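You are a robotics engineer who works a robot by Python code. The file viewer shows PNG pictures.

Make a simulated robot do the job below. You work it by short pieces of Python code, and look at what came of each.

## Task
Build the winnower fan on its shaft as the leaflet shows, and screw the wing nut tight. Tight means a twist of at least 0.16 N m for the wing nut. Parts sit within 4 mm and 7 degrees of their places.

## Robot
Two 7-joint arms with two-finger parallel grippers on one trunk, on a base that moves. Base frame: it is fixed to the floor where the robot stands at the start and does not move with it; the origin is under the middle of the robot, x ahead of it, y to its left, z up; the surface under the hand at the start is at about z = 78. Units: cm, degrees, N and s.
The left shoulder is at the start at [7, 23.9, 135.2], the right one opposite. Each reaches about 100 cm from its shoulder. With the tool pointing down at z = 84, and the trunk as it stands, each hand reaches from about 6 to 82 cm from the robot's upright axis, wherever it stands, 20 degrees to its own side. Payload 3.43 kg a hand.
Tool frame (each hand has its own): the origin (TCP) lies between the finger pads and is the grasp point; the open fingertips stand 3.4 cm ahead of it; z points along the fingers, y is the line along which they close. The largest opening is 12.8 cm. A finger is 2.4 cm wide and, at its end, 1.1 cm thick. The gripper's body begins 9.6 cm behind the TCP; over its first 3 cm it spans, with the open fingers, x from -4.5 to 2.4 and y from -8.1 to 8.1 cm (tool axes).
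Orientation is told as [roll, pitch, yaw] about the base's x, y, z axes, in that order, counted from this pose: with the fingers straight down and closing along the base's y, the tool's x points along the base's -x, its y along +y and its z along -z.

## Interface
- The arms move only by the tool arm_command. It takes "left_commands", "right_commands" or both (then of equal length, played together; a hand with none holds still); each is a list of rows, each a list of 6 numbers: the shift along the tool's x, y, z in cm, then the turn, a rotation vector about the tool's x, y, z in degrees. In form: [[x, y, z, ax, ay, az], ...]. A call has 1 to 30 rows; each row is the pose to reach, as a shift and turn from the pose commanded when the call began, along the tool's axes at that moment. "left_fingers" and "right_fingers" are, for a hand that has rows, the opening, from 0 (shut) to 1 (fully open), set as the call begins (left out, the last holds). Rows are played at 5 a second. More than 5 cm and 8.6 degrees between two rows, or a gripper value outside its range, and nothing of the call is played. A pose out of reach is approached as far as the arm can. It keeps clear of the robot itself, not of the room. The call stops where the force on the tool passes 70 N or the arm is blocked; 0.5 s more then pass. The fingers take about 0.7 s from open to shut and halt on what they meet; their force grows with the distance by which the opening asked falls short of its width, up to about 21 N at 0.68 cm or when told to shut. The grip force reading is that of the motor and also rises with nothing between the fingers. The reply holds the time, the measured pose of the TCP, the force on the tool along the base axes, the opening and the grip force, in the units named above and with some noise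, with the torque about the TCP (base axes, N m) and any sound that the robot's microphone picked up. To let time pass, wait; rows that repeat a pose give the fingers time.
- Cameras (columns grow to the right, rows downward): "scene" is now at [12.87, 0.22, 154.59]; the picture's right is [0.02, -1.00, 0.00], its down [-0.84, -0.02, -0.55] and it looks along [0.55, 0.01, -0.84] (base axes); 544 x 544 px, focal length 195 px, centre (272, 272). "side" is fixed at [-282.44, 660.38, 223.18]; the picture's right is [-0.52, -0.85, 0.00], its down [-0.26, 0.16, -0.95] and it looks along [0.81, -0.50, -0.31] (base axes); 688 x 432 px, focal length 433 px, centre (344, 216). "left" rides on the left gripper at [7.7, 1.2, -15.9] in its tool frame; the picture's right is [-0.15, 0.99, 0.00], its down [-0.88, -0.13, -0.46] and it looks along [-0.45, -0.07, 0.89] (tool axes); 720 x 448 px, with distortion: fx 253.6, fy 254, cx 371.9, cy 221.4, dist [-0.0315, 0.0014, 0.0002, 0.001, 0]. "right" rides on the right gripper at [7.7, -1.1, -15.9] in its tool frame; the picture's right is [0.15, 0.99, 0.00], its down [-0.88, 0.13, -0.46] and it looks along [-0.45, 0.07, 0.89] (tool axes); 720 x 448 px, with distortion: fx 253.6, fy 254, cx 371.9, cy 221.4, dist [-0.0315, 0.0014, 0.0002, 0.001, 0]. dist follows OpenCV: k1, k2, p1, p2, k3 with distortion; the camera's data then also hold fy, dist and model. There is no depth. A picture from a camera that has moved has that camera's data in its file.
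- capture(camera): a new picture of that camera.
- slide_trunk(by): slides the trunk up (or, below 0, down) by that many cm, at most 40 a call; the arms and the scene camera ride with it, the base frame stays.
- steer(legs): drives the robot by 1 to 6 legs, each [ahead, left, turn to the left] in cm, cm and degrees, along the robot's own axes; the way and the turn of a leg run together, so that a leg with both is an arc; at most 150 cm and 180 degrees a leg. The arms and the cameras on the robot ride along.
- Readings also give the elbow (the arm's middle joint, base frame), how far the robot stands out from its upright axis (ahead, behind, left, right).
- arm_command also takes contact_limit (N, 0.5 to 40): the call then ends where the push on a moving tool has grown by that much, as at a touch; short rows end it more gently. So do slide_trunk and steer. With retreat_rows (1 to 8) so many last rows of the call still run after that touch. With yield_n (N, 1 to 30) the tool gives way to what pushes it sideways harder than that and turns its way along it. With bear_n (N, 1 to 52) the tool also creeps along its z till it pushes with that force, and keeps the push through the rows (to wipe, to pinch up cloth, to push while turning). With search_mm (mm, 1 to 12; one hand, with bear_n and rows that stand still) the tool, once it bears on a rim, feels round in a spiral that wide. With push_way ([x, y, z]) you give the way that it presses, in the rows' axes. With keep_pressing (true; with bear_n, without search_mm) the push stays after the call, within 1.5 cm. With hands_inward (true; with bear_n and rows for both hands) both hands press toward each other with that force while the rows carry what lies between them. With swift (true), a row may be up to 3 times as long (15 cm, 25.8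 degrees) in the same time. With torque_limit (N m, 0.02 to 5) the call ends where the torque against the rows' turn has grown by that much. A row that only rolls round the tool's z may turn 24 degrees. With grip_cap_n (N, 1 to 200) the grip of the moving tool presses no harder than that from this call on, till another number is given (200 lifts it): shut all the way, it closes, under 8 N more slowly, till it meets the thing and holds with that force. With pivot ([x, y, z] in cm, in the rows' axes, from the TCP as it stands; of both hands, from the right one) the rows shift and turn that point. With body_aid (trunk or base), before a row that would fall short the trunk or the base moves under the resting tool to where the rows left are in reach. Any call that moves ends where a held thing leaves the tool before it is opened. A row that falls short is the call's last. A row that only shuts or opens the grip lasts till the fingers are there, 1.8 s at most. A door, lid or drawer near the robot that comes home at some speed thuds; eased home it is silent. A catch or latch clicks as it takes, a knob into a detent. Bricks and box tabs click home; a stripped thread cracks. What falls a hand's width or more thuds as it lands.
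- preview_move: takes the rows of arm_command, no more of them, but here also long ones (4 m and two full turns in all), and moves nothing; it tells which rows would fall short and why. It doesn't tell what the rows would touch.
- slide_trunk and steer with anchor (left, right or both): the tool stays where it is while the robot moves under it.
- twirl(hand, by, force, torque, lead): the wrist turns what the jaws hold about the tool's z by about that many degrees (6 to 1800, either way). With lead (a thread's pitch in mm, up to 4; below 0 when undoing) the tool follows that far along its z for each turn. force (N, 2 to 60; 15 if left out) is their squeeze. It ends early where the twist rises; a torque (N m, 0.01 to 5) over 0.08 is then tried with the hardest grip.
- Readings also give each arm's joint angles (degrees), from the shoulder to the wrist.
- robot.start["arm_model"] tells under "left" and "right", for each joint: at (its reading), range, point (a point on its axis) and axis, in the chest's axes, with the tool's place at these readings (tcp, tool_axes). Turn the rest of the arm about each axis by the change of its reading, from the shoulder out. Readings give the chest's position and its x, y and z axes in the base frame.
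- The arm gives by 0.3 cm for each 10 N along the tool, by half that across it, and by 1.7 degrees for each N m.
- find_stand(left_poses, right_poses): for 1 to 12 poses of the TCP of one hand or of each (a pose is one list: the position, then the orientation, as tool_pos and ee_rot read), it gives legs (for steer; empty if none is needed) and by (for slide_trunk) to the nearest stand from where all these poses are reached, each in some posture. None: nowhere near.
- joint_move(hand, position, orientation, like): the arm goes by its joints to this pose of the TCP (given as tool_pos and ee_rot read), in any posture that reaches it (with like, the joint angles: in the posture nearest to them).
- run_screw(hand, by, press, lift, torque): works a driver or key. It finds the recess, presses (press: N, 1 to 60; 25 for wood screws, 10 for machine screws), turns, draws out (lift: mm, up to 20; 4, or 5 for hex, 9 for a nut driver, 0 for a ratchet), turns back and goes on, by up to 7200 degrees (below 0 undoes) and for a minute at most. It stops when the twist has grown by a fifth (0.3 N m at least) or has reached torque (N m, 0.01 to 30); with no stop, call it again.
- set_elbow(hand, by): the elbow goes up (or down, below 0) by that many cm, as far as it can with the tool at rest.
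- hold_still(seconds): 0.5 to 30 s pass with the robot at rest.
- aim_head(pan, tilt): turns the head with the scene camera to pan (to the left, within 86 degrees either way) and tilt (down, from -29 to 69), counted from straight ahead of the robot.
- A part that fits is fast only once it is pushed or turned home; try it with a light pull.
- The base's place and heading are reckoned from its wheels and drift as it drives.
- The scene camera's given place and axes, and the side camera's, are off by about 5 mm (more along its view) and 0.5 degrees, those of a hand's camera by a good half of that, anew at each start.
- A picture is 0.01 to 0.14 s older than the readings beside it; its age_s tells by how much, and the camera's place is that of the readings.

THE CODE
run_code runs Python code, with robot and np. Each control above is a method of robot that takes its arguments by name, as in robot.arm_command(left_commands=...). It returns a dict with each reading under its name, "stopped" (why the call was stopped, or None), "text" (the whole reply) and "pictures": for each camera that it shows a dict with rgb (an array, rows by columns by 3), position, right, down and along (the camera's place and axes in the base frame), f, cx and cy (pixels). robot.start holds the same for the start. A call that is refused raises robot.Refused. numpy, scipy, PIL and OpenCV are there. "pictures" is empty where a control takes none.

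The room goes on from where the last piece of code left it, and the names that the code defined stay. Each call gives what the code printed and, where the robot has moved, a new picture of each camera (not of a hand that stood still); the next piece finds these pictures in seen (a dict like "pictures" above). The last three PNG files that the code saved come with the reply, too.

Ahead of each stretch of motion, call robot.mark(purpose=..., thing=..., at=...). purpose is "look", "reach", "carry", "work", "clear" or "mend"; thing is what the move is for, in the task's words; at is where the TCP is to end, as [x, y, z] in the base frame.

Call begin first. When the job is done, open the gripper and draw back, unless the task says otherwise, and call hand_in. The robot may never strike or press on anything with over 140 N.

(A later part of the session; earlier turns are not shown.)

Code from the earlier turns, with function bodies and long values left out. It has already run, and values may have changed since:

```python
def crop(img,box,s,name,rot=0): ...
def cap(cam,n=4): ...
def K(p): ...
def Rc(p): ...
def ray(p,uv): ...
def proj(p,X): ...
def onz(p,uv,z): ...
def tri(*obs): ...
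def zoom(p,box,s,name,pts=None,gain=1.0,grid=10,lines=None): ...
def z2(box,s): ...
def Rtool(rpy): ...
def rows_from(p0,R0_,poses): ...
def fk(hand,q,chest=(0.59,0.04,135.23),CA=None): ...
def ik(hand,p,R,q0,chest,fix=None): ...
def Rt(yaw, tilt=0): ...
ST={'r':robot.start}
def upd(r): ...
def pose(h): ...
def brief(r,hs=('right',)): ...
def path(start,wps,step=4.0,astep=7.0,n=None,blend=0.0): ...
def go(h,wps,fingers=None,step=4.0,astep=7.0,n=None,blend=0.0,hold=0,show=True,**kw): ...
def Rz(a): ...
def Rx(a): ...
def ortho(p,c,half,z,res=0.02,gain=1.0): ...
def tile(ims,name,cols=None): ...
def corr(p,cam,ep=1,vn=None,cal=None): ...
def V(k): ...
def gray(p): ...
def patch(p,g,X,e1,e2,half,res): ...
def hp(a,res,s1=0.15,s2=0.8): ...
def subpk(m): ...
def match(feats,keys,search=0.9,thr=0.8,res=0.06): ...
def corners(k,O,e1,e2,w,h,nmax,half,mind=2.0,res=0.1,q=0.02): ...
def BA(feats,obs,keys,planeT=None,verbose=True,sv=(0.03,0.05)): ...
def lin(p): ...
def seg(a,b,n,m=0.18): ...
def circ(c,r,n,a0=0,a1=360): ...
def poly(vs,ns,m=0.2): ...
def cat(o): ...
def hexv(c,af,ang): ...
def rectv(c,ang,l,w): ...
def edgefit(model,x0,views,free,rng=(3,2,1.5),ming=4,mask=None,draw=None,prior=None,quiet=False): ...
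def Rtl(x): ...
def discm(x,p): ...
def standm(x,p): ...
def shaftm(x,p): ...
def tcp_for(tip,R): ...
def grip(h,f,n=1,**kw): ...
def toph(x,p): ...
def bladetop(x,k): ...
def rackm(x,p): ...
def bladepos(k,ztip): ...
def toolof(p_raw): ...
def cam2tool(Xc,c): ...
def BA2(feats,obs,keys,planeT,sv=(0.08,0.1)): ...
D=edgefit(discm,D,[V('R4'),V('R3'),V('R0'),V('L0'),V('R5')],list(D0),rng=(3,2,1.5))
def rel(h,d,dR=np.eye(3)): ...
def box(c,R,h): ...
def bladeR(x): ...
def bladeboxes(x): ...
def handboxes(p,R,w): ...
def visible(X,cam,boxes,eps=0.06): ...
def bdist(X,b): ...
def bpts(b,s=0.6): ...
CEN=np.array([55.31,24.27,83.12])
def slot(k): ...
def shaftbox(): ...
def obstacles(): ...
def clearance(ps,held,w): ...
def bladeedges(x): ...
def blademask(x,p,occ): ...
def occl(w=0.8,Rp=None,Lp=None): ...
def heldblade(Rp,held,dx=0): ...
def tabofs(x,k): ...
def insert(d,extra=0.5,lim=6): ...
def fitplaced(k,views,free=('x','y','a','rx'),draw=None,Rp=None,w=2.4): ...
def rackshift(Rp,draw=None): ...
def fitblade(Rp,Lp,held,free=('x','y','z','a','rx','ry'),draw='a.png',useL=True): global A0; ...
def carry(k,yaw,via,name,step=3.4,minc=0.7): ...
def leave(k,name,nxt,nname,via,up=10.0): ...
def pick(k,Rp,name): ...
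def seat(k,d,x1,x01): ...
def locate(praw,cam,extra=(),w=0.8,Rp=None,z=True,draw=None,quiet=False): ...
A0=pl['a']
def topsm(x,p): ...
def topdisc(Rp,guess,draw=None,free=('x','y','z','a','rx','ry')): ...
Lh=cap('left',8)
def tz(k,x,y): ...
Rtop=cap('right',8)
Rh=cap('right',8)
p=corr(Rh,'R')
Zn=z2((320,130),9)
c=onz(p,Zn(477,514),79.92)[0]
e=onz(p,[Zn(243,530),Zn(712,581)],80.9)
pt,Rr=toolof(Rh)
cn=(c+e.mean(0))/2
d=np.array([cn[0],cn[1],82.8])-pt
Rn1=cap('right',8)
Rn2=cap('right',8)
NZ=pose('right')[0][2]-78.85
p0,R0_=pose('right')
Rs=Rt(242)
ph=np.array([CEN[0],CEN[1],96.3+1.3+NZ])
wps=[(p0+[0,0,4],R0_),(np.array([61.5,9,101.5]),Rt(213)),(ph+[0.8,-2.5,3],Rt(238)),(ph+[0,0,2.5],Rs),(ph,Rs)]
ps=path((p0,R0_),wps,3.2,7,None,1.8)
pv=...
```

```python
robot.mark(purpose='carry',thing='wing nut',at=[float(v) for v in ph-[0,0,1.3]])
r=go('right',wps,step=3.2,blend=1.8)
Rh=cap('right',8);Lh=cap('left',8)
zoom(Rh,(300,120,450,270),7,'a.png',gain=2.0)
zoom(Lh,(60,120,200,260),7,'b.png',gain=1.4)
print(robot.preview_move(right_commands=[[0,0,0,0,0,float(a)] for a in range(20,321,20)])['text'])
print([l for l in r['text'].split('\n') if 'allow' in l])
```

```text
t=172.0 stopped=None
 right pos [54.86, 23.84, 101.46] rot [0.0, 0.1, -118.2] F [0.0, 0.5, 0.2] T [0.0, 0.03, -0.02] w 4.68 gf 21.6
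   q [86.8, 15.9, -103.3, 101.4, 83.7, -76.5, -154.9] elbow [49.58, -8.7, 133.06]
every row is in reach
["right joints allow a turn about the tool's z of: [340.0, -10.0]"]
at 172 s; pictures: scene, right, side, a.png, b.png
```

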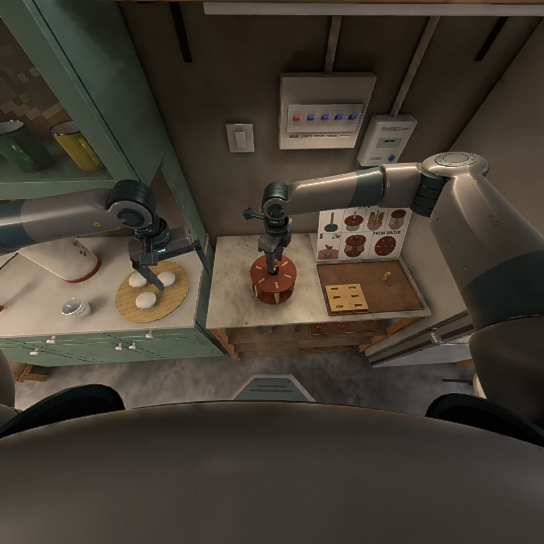

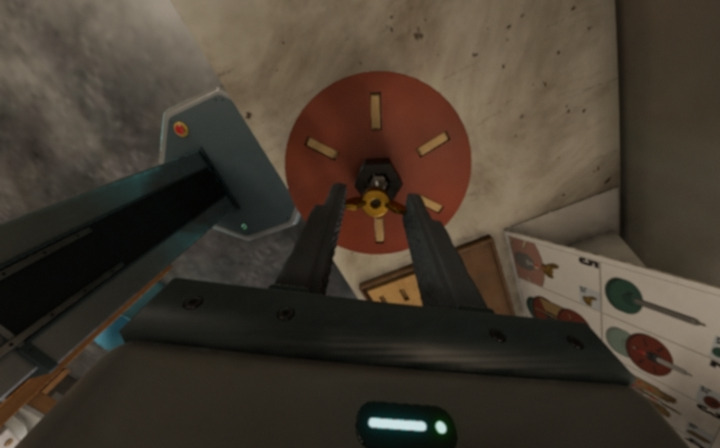

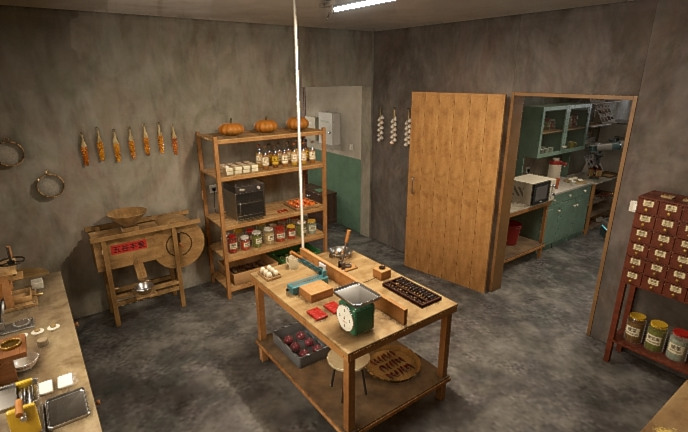

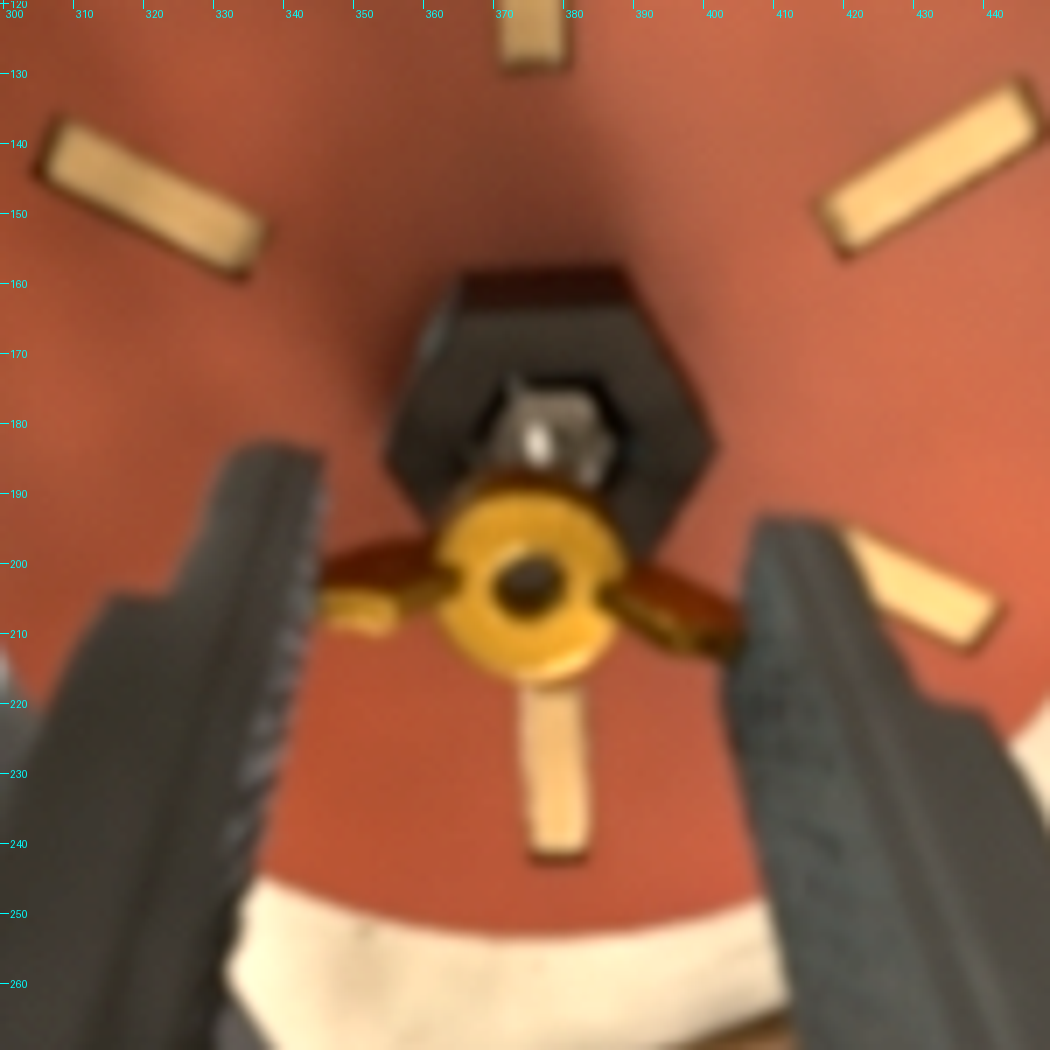

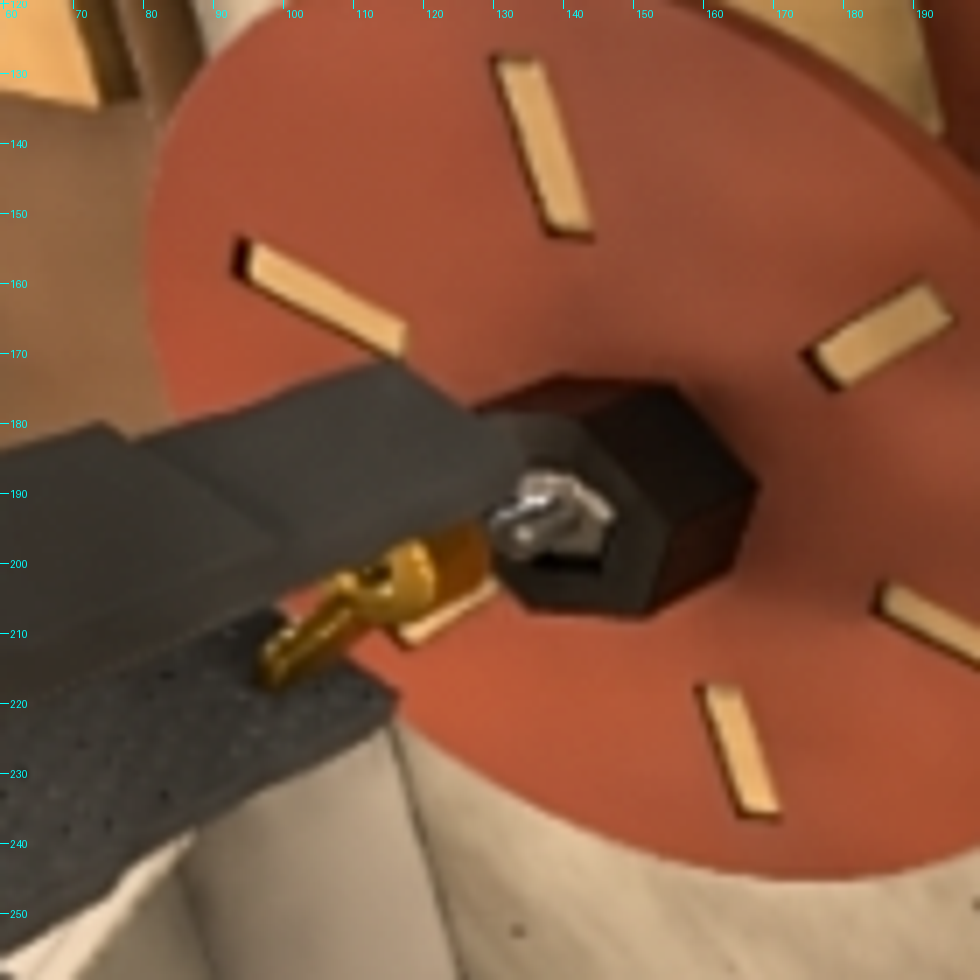

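```python
def topfit(praw,cam='R',w=4.7,Rp=None,z=True,draw=None,quiet=False):
    p=corr(praw,cam);oc=[]
    if Rp is not None:
        pt,Rr=toolof(Rp);hb=handboxes(pt,Rr,w);oc=hb[:2]+hb[3:]+[box(pt+Rr@[0,0,2.7],Rr,[1.2,2.4,1.1])]
    oc+=[box([CEN[0],CEN[1],94.1],Rz(A0),[2,2.2,1.2])]
    c0=np.array([CEN[0],CEN[1],93.0])
    Xr,Tr=circ((0,0,0),D['R'],120);near=(Xr[:,:2]*(p['position'][:2]-CEN[:2]-Xr[:,:2])).sum(1)>0;Xr[near,2]=-0.88
    def m(x,q):
        o=[(Xr,Tr)]
        for k in range(6):
            a=x['a']+60*k;o.append(poly(rectv(Rz(a)@[D['r'],0,0],a,2.9,0.82),[6,1],0.25))
        X,T=cat(o);return X+[x['x'],x['y'],x['z']],T
    x=edgefit(m,dict(x=c0[0],y=c0[1],z=c0[2],a=AT[0]),[p],['x','y','z','a'] if z else ['x','y','a'],rng=(5,3,2,1.5),mask=lambda q,X,uv:visible(X+[0,0,.03],q['position'],oc,-0.15),draw=draw,quiet=quiet)
    return x,p
AT=[12.8]
xt,p=topfit(Rtop,w=5.7,Rp=Rtop)
def studm(x,q): return circ((x['x'],x['y'],xt['z']+3.3),x['r'],24)
sx=edgefit(studm,dict(x=xt['x'],y=xt['y'],r=0.36),[p],['x','y','r'],rng=(2,1.5),draw='c.png');SOFF=np.array([sx['x']-xt['x'],sx['y']-xt['y'],0]);print('stud-disc',SOFF)
def nutofs(Rp,draw=None):
    x,p=topfit(Rp,Rp=Rp);pt,Rr=toolof(Rp);c=pt+Rr@[0,0,NZ-1.07]
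    def m(y,q):
        X,T=cat([circ((0,0,0),y['r'],9,25,165),circ((0,0,0),y['r'],9,205,345)]);X=X@Rz(90).T;T=T@Rz(90).T
        return (X+[y['x'],y['y'],0])@Rr.T+c,T@Rr.T
    y=edgefit(m,dict(x=0,y=0,r=1.08),[p],['x','y','r'],rng=(2,1.5,1.25),draw=draw)
    base=pt+Rr@[y['x'],y['y'],NZ];stud=np.array([x['x'],x['y'],x['z']+3.3])+SOFF*0.7
    print('nut base',base,'stud',stud,'d',stud-base);return stud-base,y
d,y=nutofs(Rh,'a.png')
xl,pl=topfit(Lh,'L',Rp=Rh,z=False)
```

```text
{'x': 55.187, 'y': 24.271, 'z': 93.081, 'a': 12.545} n 118 med 0.14
{'x': 55.276, 'y': 24.245, 'r': 0.361} n 22 med 0.17
stud-disc [ 0.09 -0.03  0.  ]
{'x': 55.335, 'y': 24.319, 'z': 92.937, 'a': 12.732} n 141 med 0.11
{'x': 0.106, 'y': 0.019, 'r': 1.118} n 15 med 0.08
nut base [54.91 24.07 97.65] stud [55.4  24.3  96.24] d [ 0.49  0.23 -1.41]
{'x': 55.422, 'y': 24.349, 'a': 12.441} n 166 med 0.14
at 172 s; pictures: c.png, a.png
```

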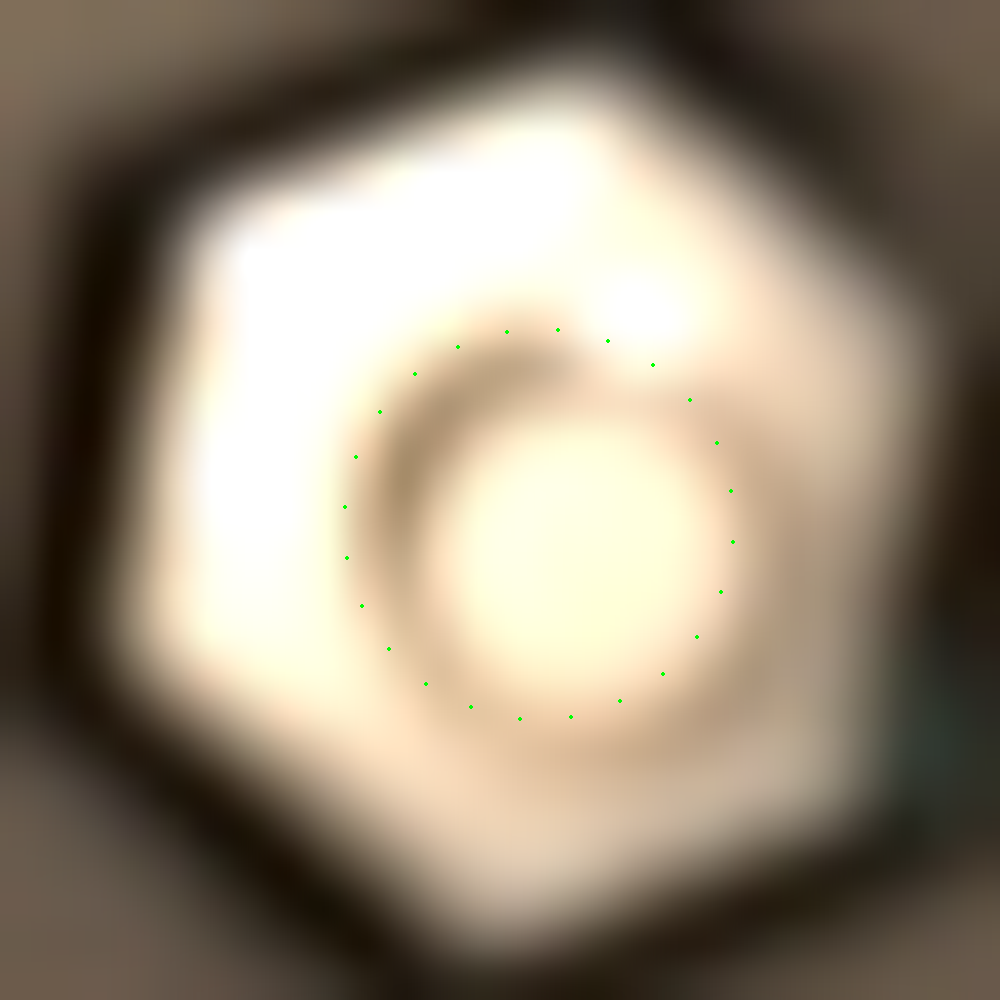

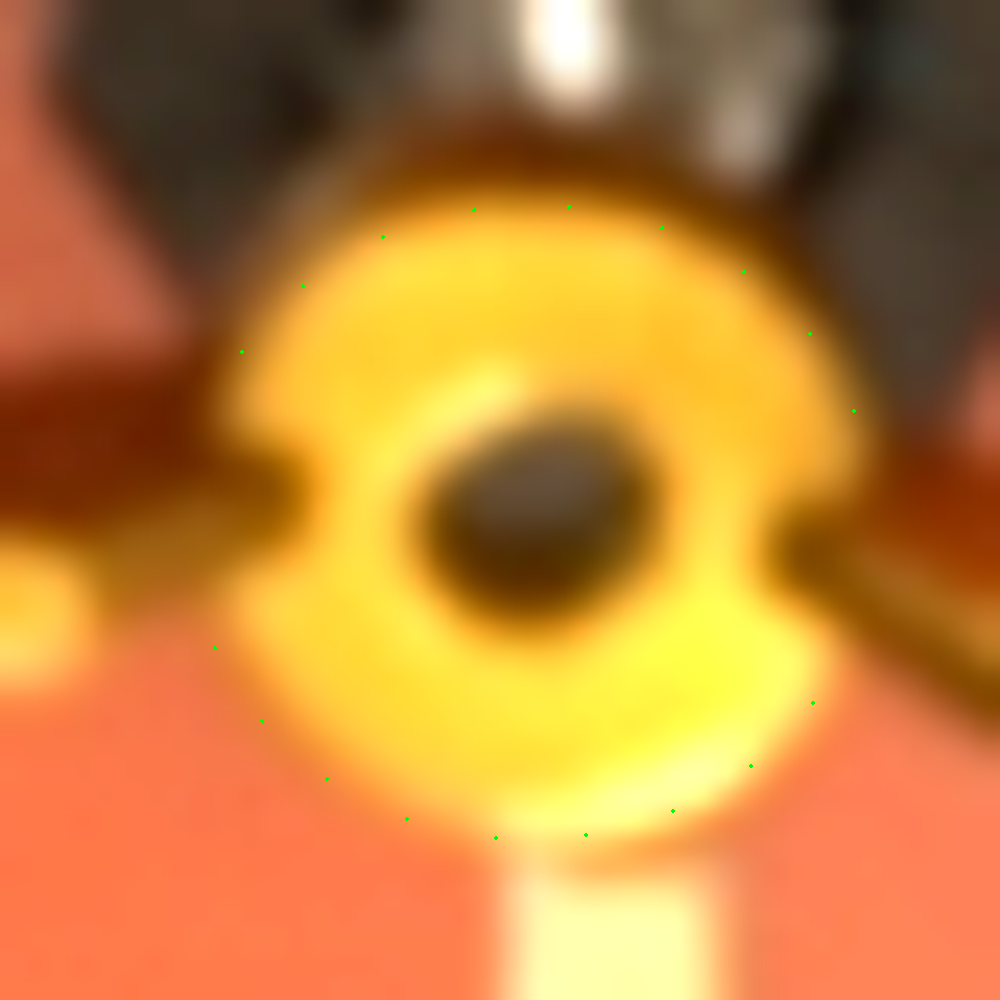

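```python
SOFF=np.array([0.03,0.015,0])
d=np.array([0.45*0.75,0.26*0.75,-1.05])
r=go('right',[rel('right',d*[1,1,0.6]),rel('right',d)],step=0.4,contact_limit=4)
Rh=cap('right',8);Lh=cap('left',8)
d,y=nutofs(Rh)
zoom(Rh,(335,155,420,240),12,'a.png',gain=2.0)
zoom(Lh,(90,160,170,230),12,'b.png',gain=1.5)
```

```text
t=173.5 stopped=None
 right pos [55.45, 24.26, 100.42] rot [0.0, 0.2, -118.1] F [0.7, 0.2, 0.2] T [-0.04, -0.01, -0.01] w 4.68 gf 21.4
   q [85.8, 15.1, -103.6, 99.5, 83.1, -76.0, -155.8] elbow [48.93, -8.42, 132.73]
{'x': 55.475, 'y': 24.385, 'z': 92.954, 'a': 12.794} n 141 med 0.12
{'x': 0.141, 'y': 0.039, 'r': 1.089} n 18 med 0.17
nut base [55.63 24.5  96.65] stud [55.5  24.4  96.25] d [-0.14 -0.11 -0.39]
at 174 s; pictures: scene, right, side, a.png, b.png
```

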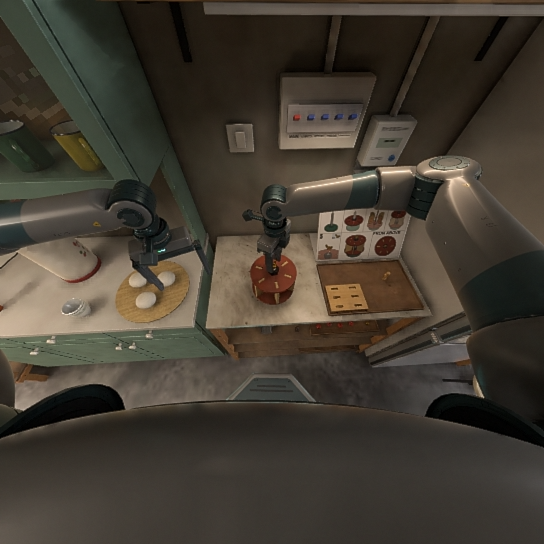

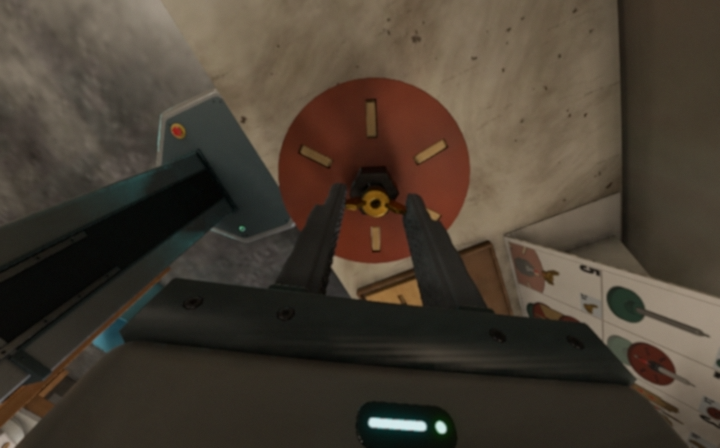

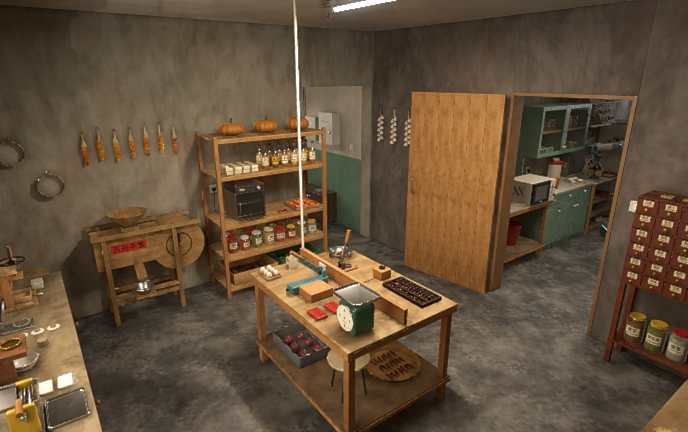

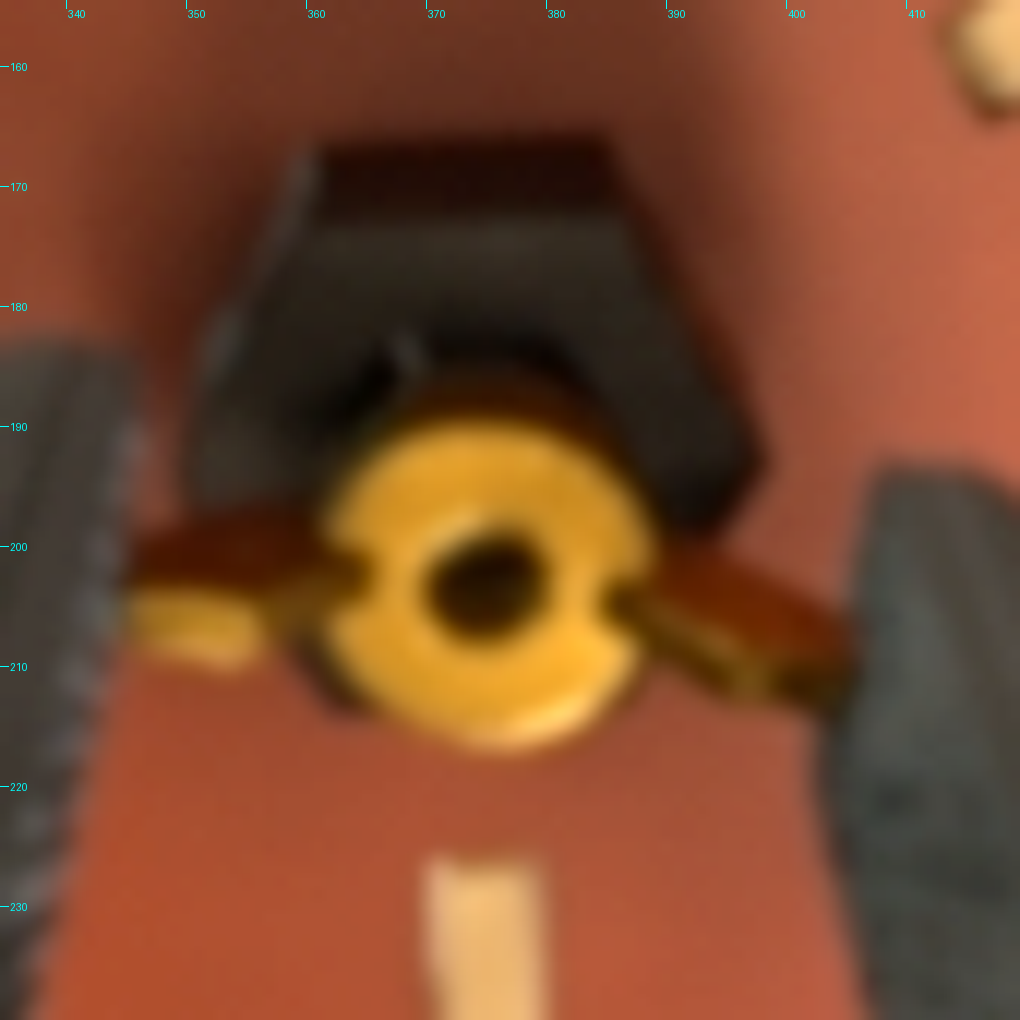

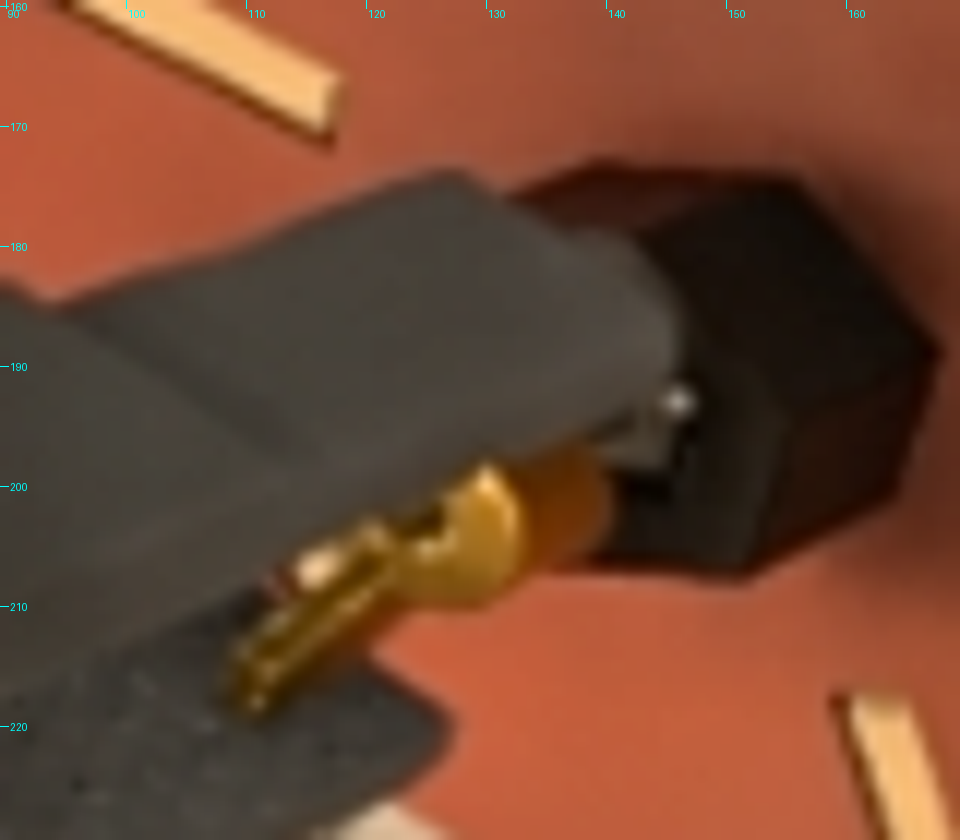

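```python
xl,pl=topfit(Lh,'L',Rp=Rh,z=False)
cl=onz(pl,(124.4,203.0),96.65+1.07+0.05)[0];dl=np.array([xl['x'],xl['y'],0])+SOFF-cl;print('left says',dl[:2],'right says',d[:2])
dd=np.array([d[0]*0.7+dl[0]*0.3,d[1]*0.7+dl[1]*0.3,0]);print(dd)
assert np.linalg.norm(dl[:2]-d[:2])<0.3
p0,R0_=pose('right')
zs=[0.02,0.06,0.12]+list(np.arange(0.2,1.01,0.1));fr=[0.5,0.95]+[0.95]*len(zs)
r=upd(robot.arm_command(right_commands=rows_from(p0,R0_,[(p0+dd*f-[0,0,z],R0_) for z,f in zip(zs,fr)]),contact_limit=3));brief(r)
print('down',p0[2]-r['right_tool_pos'][2])
Rh=cap('right',8);Lh=cap('left',8)
d,y=nutofs(Rh)
zoom(Rh,(335,155,420,240),12,'a.png',gain=2.0)
zoom(Lh,(90,160,170,230),12,'b.png',gain=1.5)
```

```text
{'x': 55.426, 'y': 24.362, 'a': 12.423} n 167 med 0.16
left says [-0.05 -0.36] right says [-0.14 -0.11]
[-0.11 -0.18  0.  ]
t=175.8 stopped=stopped in row 9 (right hand): the force on the tool changed by as much as was asked; the commanded pose now lies on the row's line, as far along as the tool got
 right pos [55.19, 24.36, 99.82] rot [-0.2, 0.2, -118.0] F [-3.4, -0.3, -0.7] T [0.06, 0.12, 0.02] w 4.68 gf 20.4
   q [85.2, 15.1, -103.7, 99.1, 82.8, -75.7, -156.1] elbow [49.62, -8.33, 132.29]
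down 0.6000000000000085
{'x': 55.426, 'y': 24.37, 'z': 93.114, 'a': 12.77} n 143 med 0.12
{'x': 0.137, 'y': 0.062, 'r': 1.091} n 17 med 0.24
nut base [55.49 24.44 96.2 ] stud [55.45 24.38 96.41] d [-0.04 -0.06  0.21]
at 176 s; pictures: scene, right, side, a.png, b.png
```

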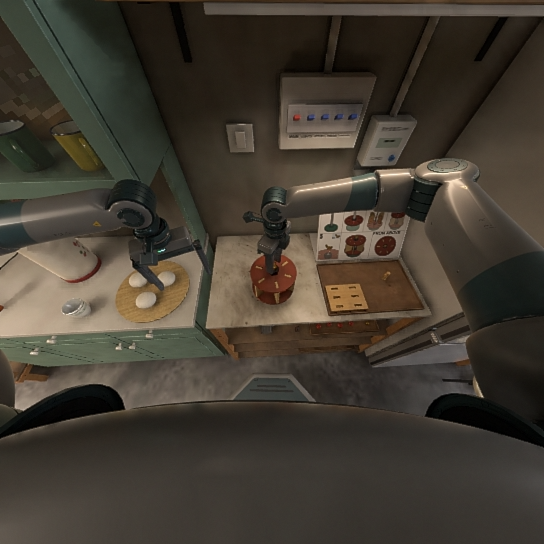

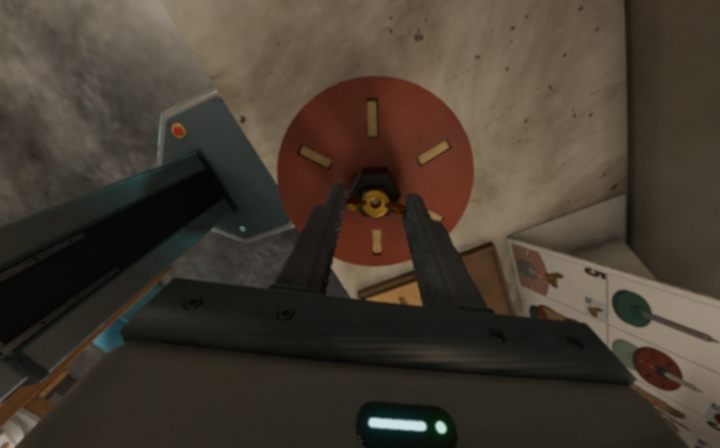

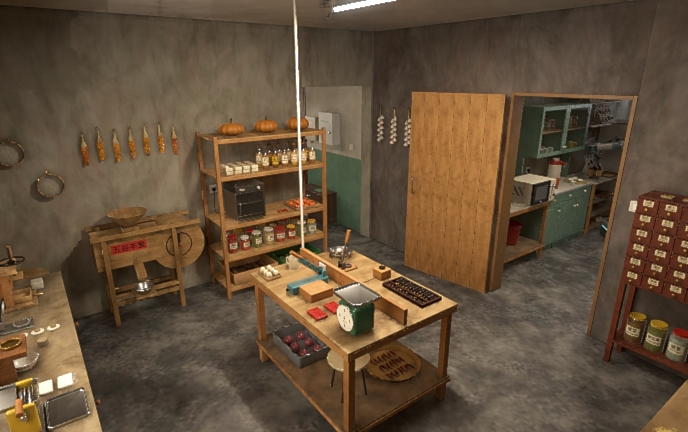

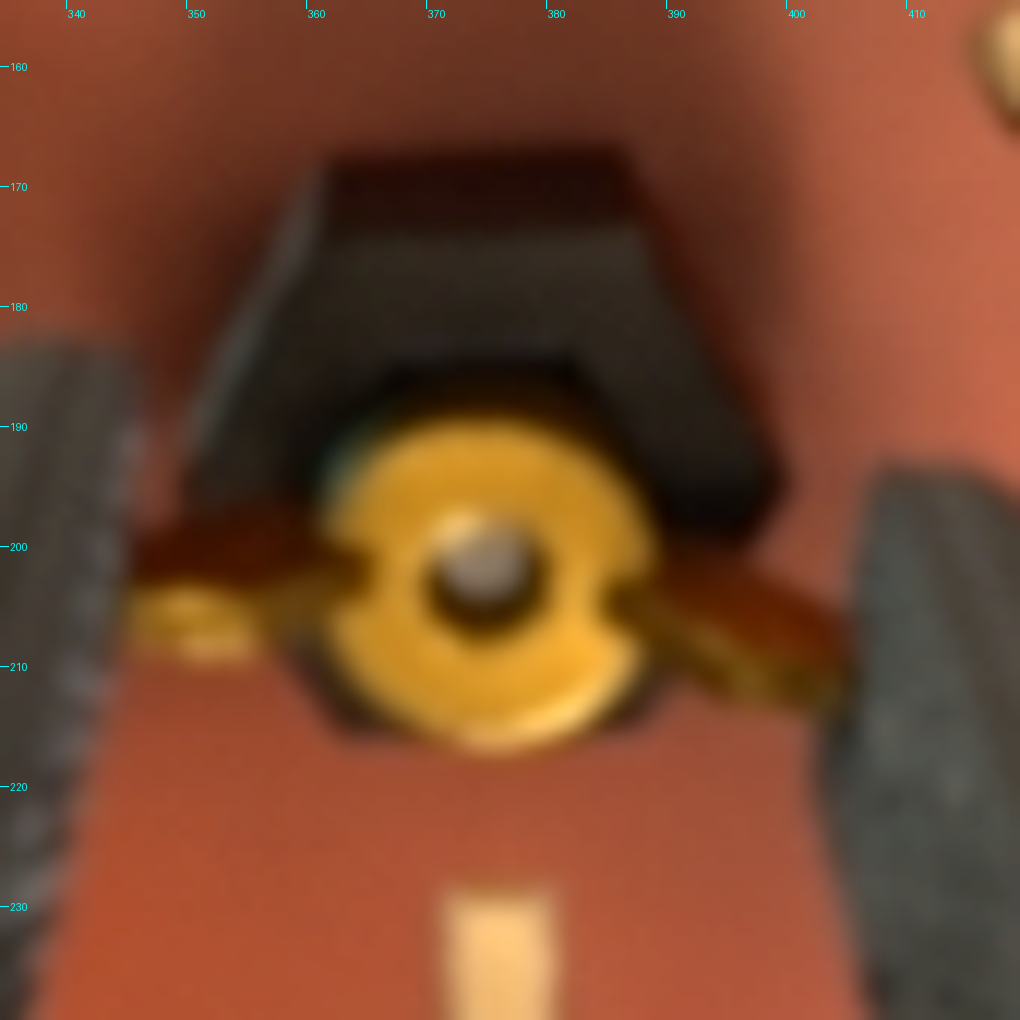

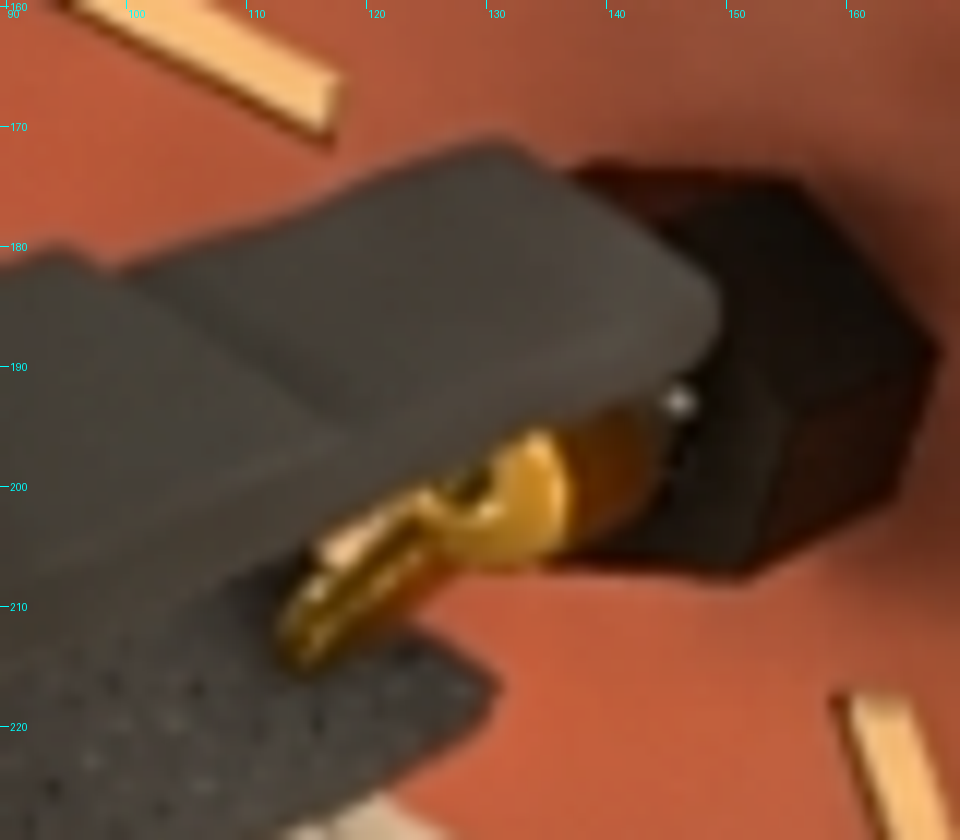

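```python
robot.mark(purpose='work',thing='wing nut',at=[55.2,24.3,99.0])
p0,R0_=pose('right');sh=R0_.T@np.array([-0.05,-0.01,0])
rows=[[float(sh[0]),float(sh[1]),0,0,0,float(a)] for a in [3]+list(np.arange(10,131,8))]
r=upd(robot.arm_command(right_commands=rows,pivot=[0.1,0.03,3.0],bear_n=3,torque_limit=0.12));brief(r)
print(r['text'].split('\n')[-3:]);print('down',p0[2]-r['right_tool_pos'][2])
Rh=cap('right',8);Lh=cap('left',8)
d,y=nutofs(Rh)
zoom(Rh,(335,155,420,240),12,'a.png',gain=2.0)
zoom(Lh,(90,160,170,230),12,'b.png',gain=1.5)
```

```text
t=179.7 stopped=None
 right pos [55.36, 24.34, 99.64] rot [0.1, -0.3, 112.4] F [-5.7, -1.7, 1.5] T [0.05, -0.03, 0.0] w 4.68 gf 20.8
   q [77.9, 16.0, -93.9, 98.8, 77.3, -84.5, -28.3] elbow [48.38, -8.64, 127.25]
['chest position: [0.64, 23.61, 136.4]', 'chest axes: [[1.0, 0.0052, -0.003], [-0.0053, 1.0, -0.0011], [0.003, 0.0011, 1.0]]', 'head pan, tilt: [1.1, 56.5]']
down 0.1799999999999926
{'x': 55.369, 'y': 24.313, 'z': 93.005, 'a': 12.167} n 146 med 0.16
{'x': 0.141, 'y': 0.02, 'r': 1.11} n 18 med 0.2
nut base [55.41 24.24 96.04] stud [55.39 24.32 96.31] d [-0.02  0.08  0.26]
at 180 s; pictures: scene, right, side, a.png, b.png
```

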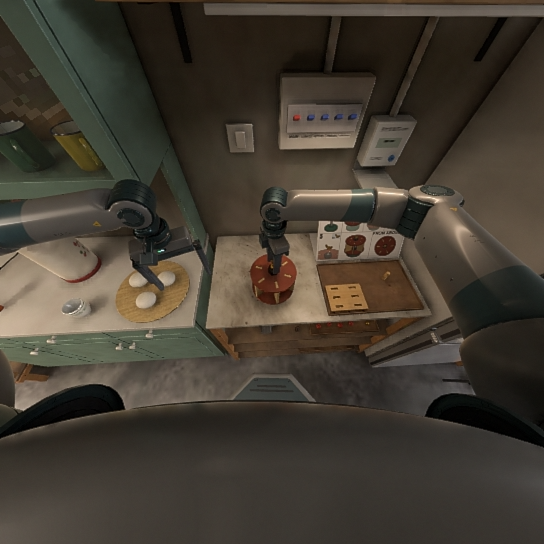

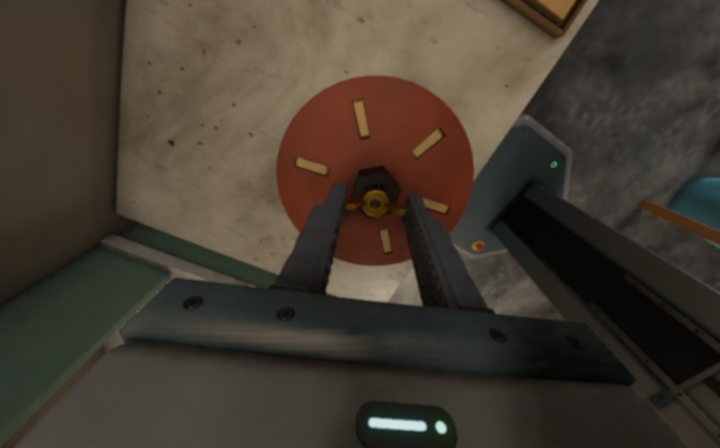

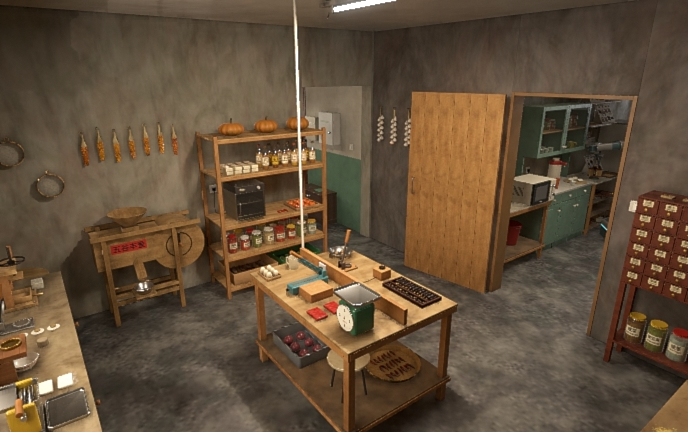

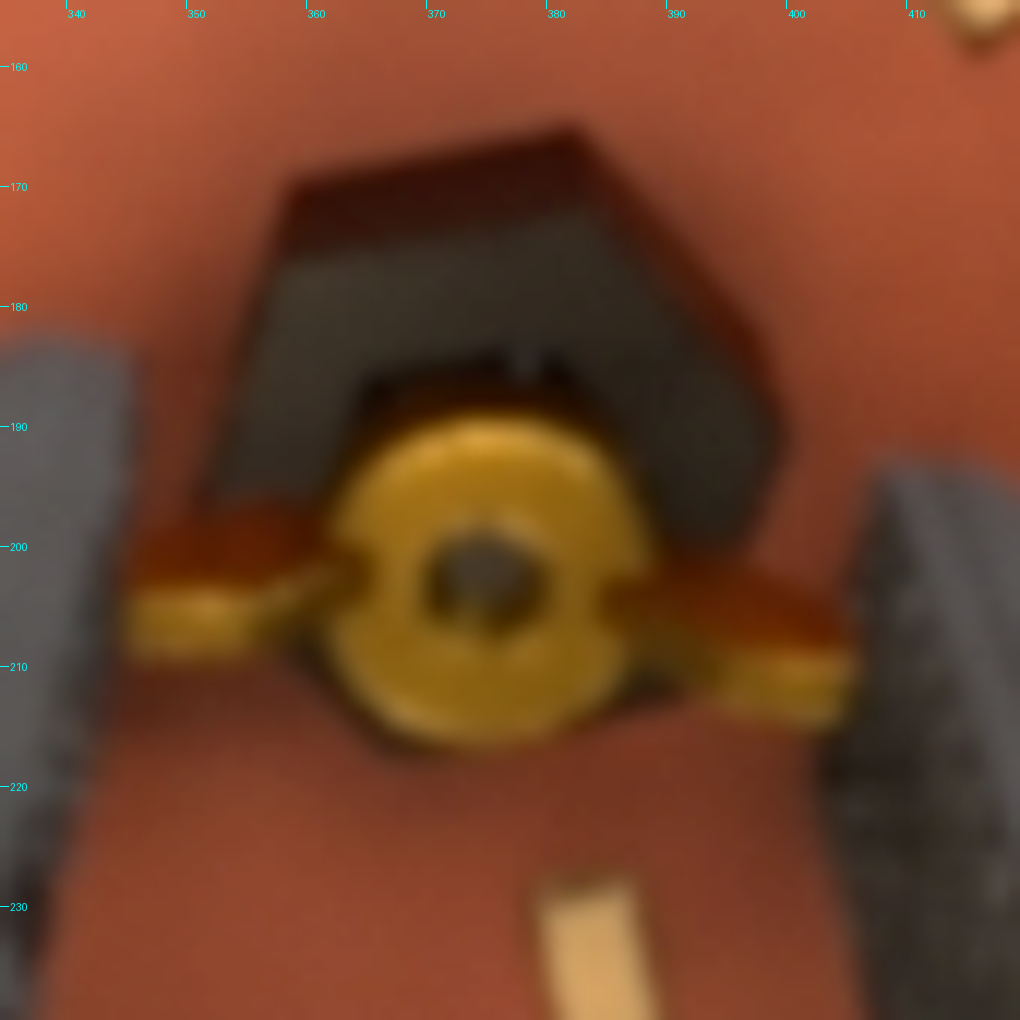

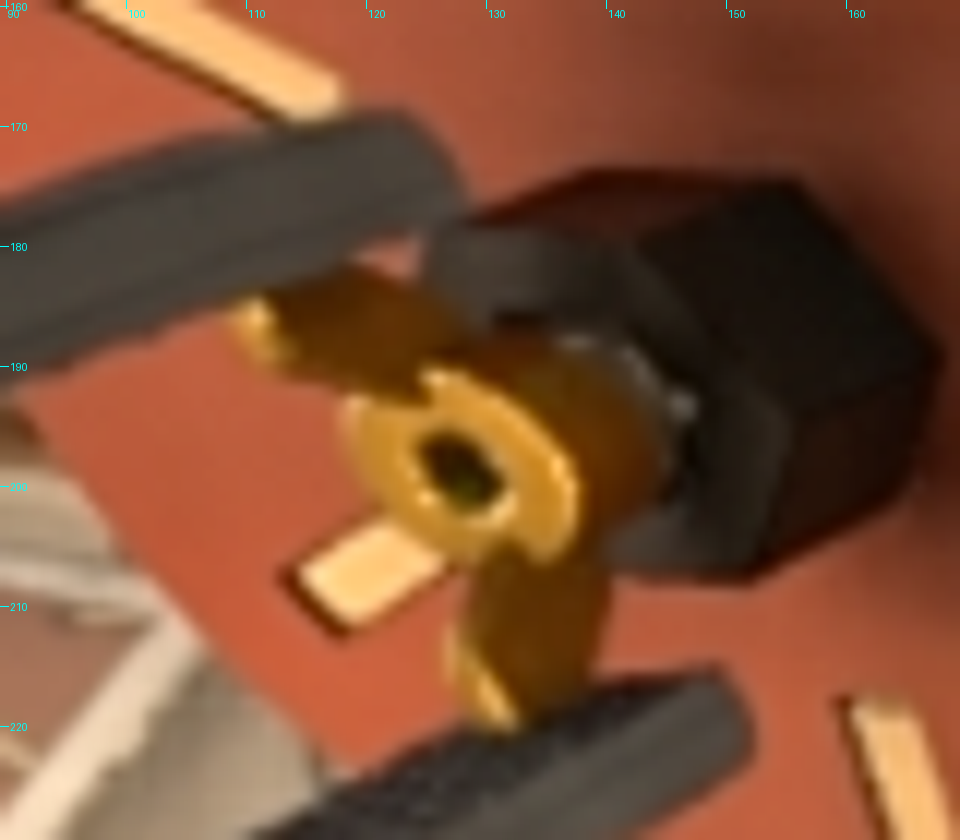

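```python
def relief(k=0.014,mx=0.12):
    F=np.array(ST['r']['right_ft_force'])*[1,1,0];v=F*k;n=np.linalg.norm(v)
    return v*min(1,mx/max(n,1e-6)) if np.linalg.norm(F)>2 else v*0
p0,R0_=pose('right');sh=R0_.T@relief()
rows=[[float(sh[0]),float(sh[1]),0,0,0,float(a)] for a in [4]+list(np.linspace(12,180,21))]
r=upd(robot.arm_command(right_commands=rows,pivot=[0.08,0.02,3.0],bear_n=3,torque_limit=0.12));brief(r)
print('down',p0[2]-r['right_tool_pos'][2])
Rh=cap('right',8);Lh=cap('left',8)
d,y=nutofs(Rh)
zoom(Rh,(335,155,420,240),12,'a.png',gain=2.0)
zoom(Lh,(90,160,170,230),12,'b.png',gain=1.5)
```

```text
t=184.6 stopped=None
 right pos [55.36, 24.24, 99.71] rot [-0.1, 0.3, -67.6] F [-3.2, 2.8, 1.1] T [0.04, 0.05, 0.02] w 4.68 gf 21.0
   q [61.3, 14.2, -71.7, 98.9, 63.5, -103.2, 145.0] elbow [45.01, -7.73, 117.15]
down -0.06999999999999318
{'x': 55.37, 'y': 24.317, 'z': 92.981, 'a': 12.108} n 145 med 0.11
{'x': 0.129, 'y': 0.006, 'r': 1.084} n 18 med 0.15
nut base [55.31 24.39 95.95] stud [55.39 24.33 96.28] d [ 0.08 -0.06  0.33]
at 185 s; pictures: scene, right, side, a.png, b.png
```

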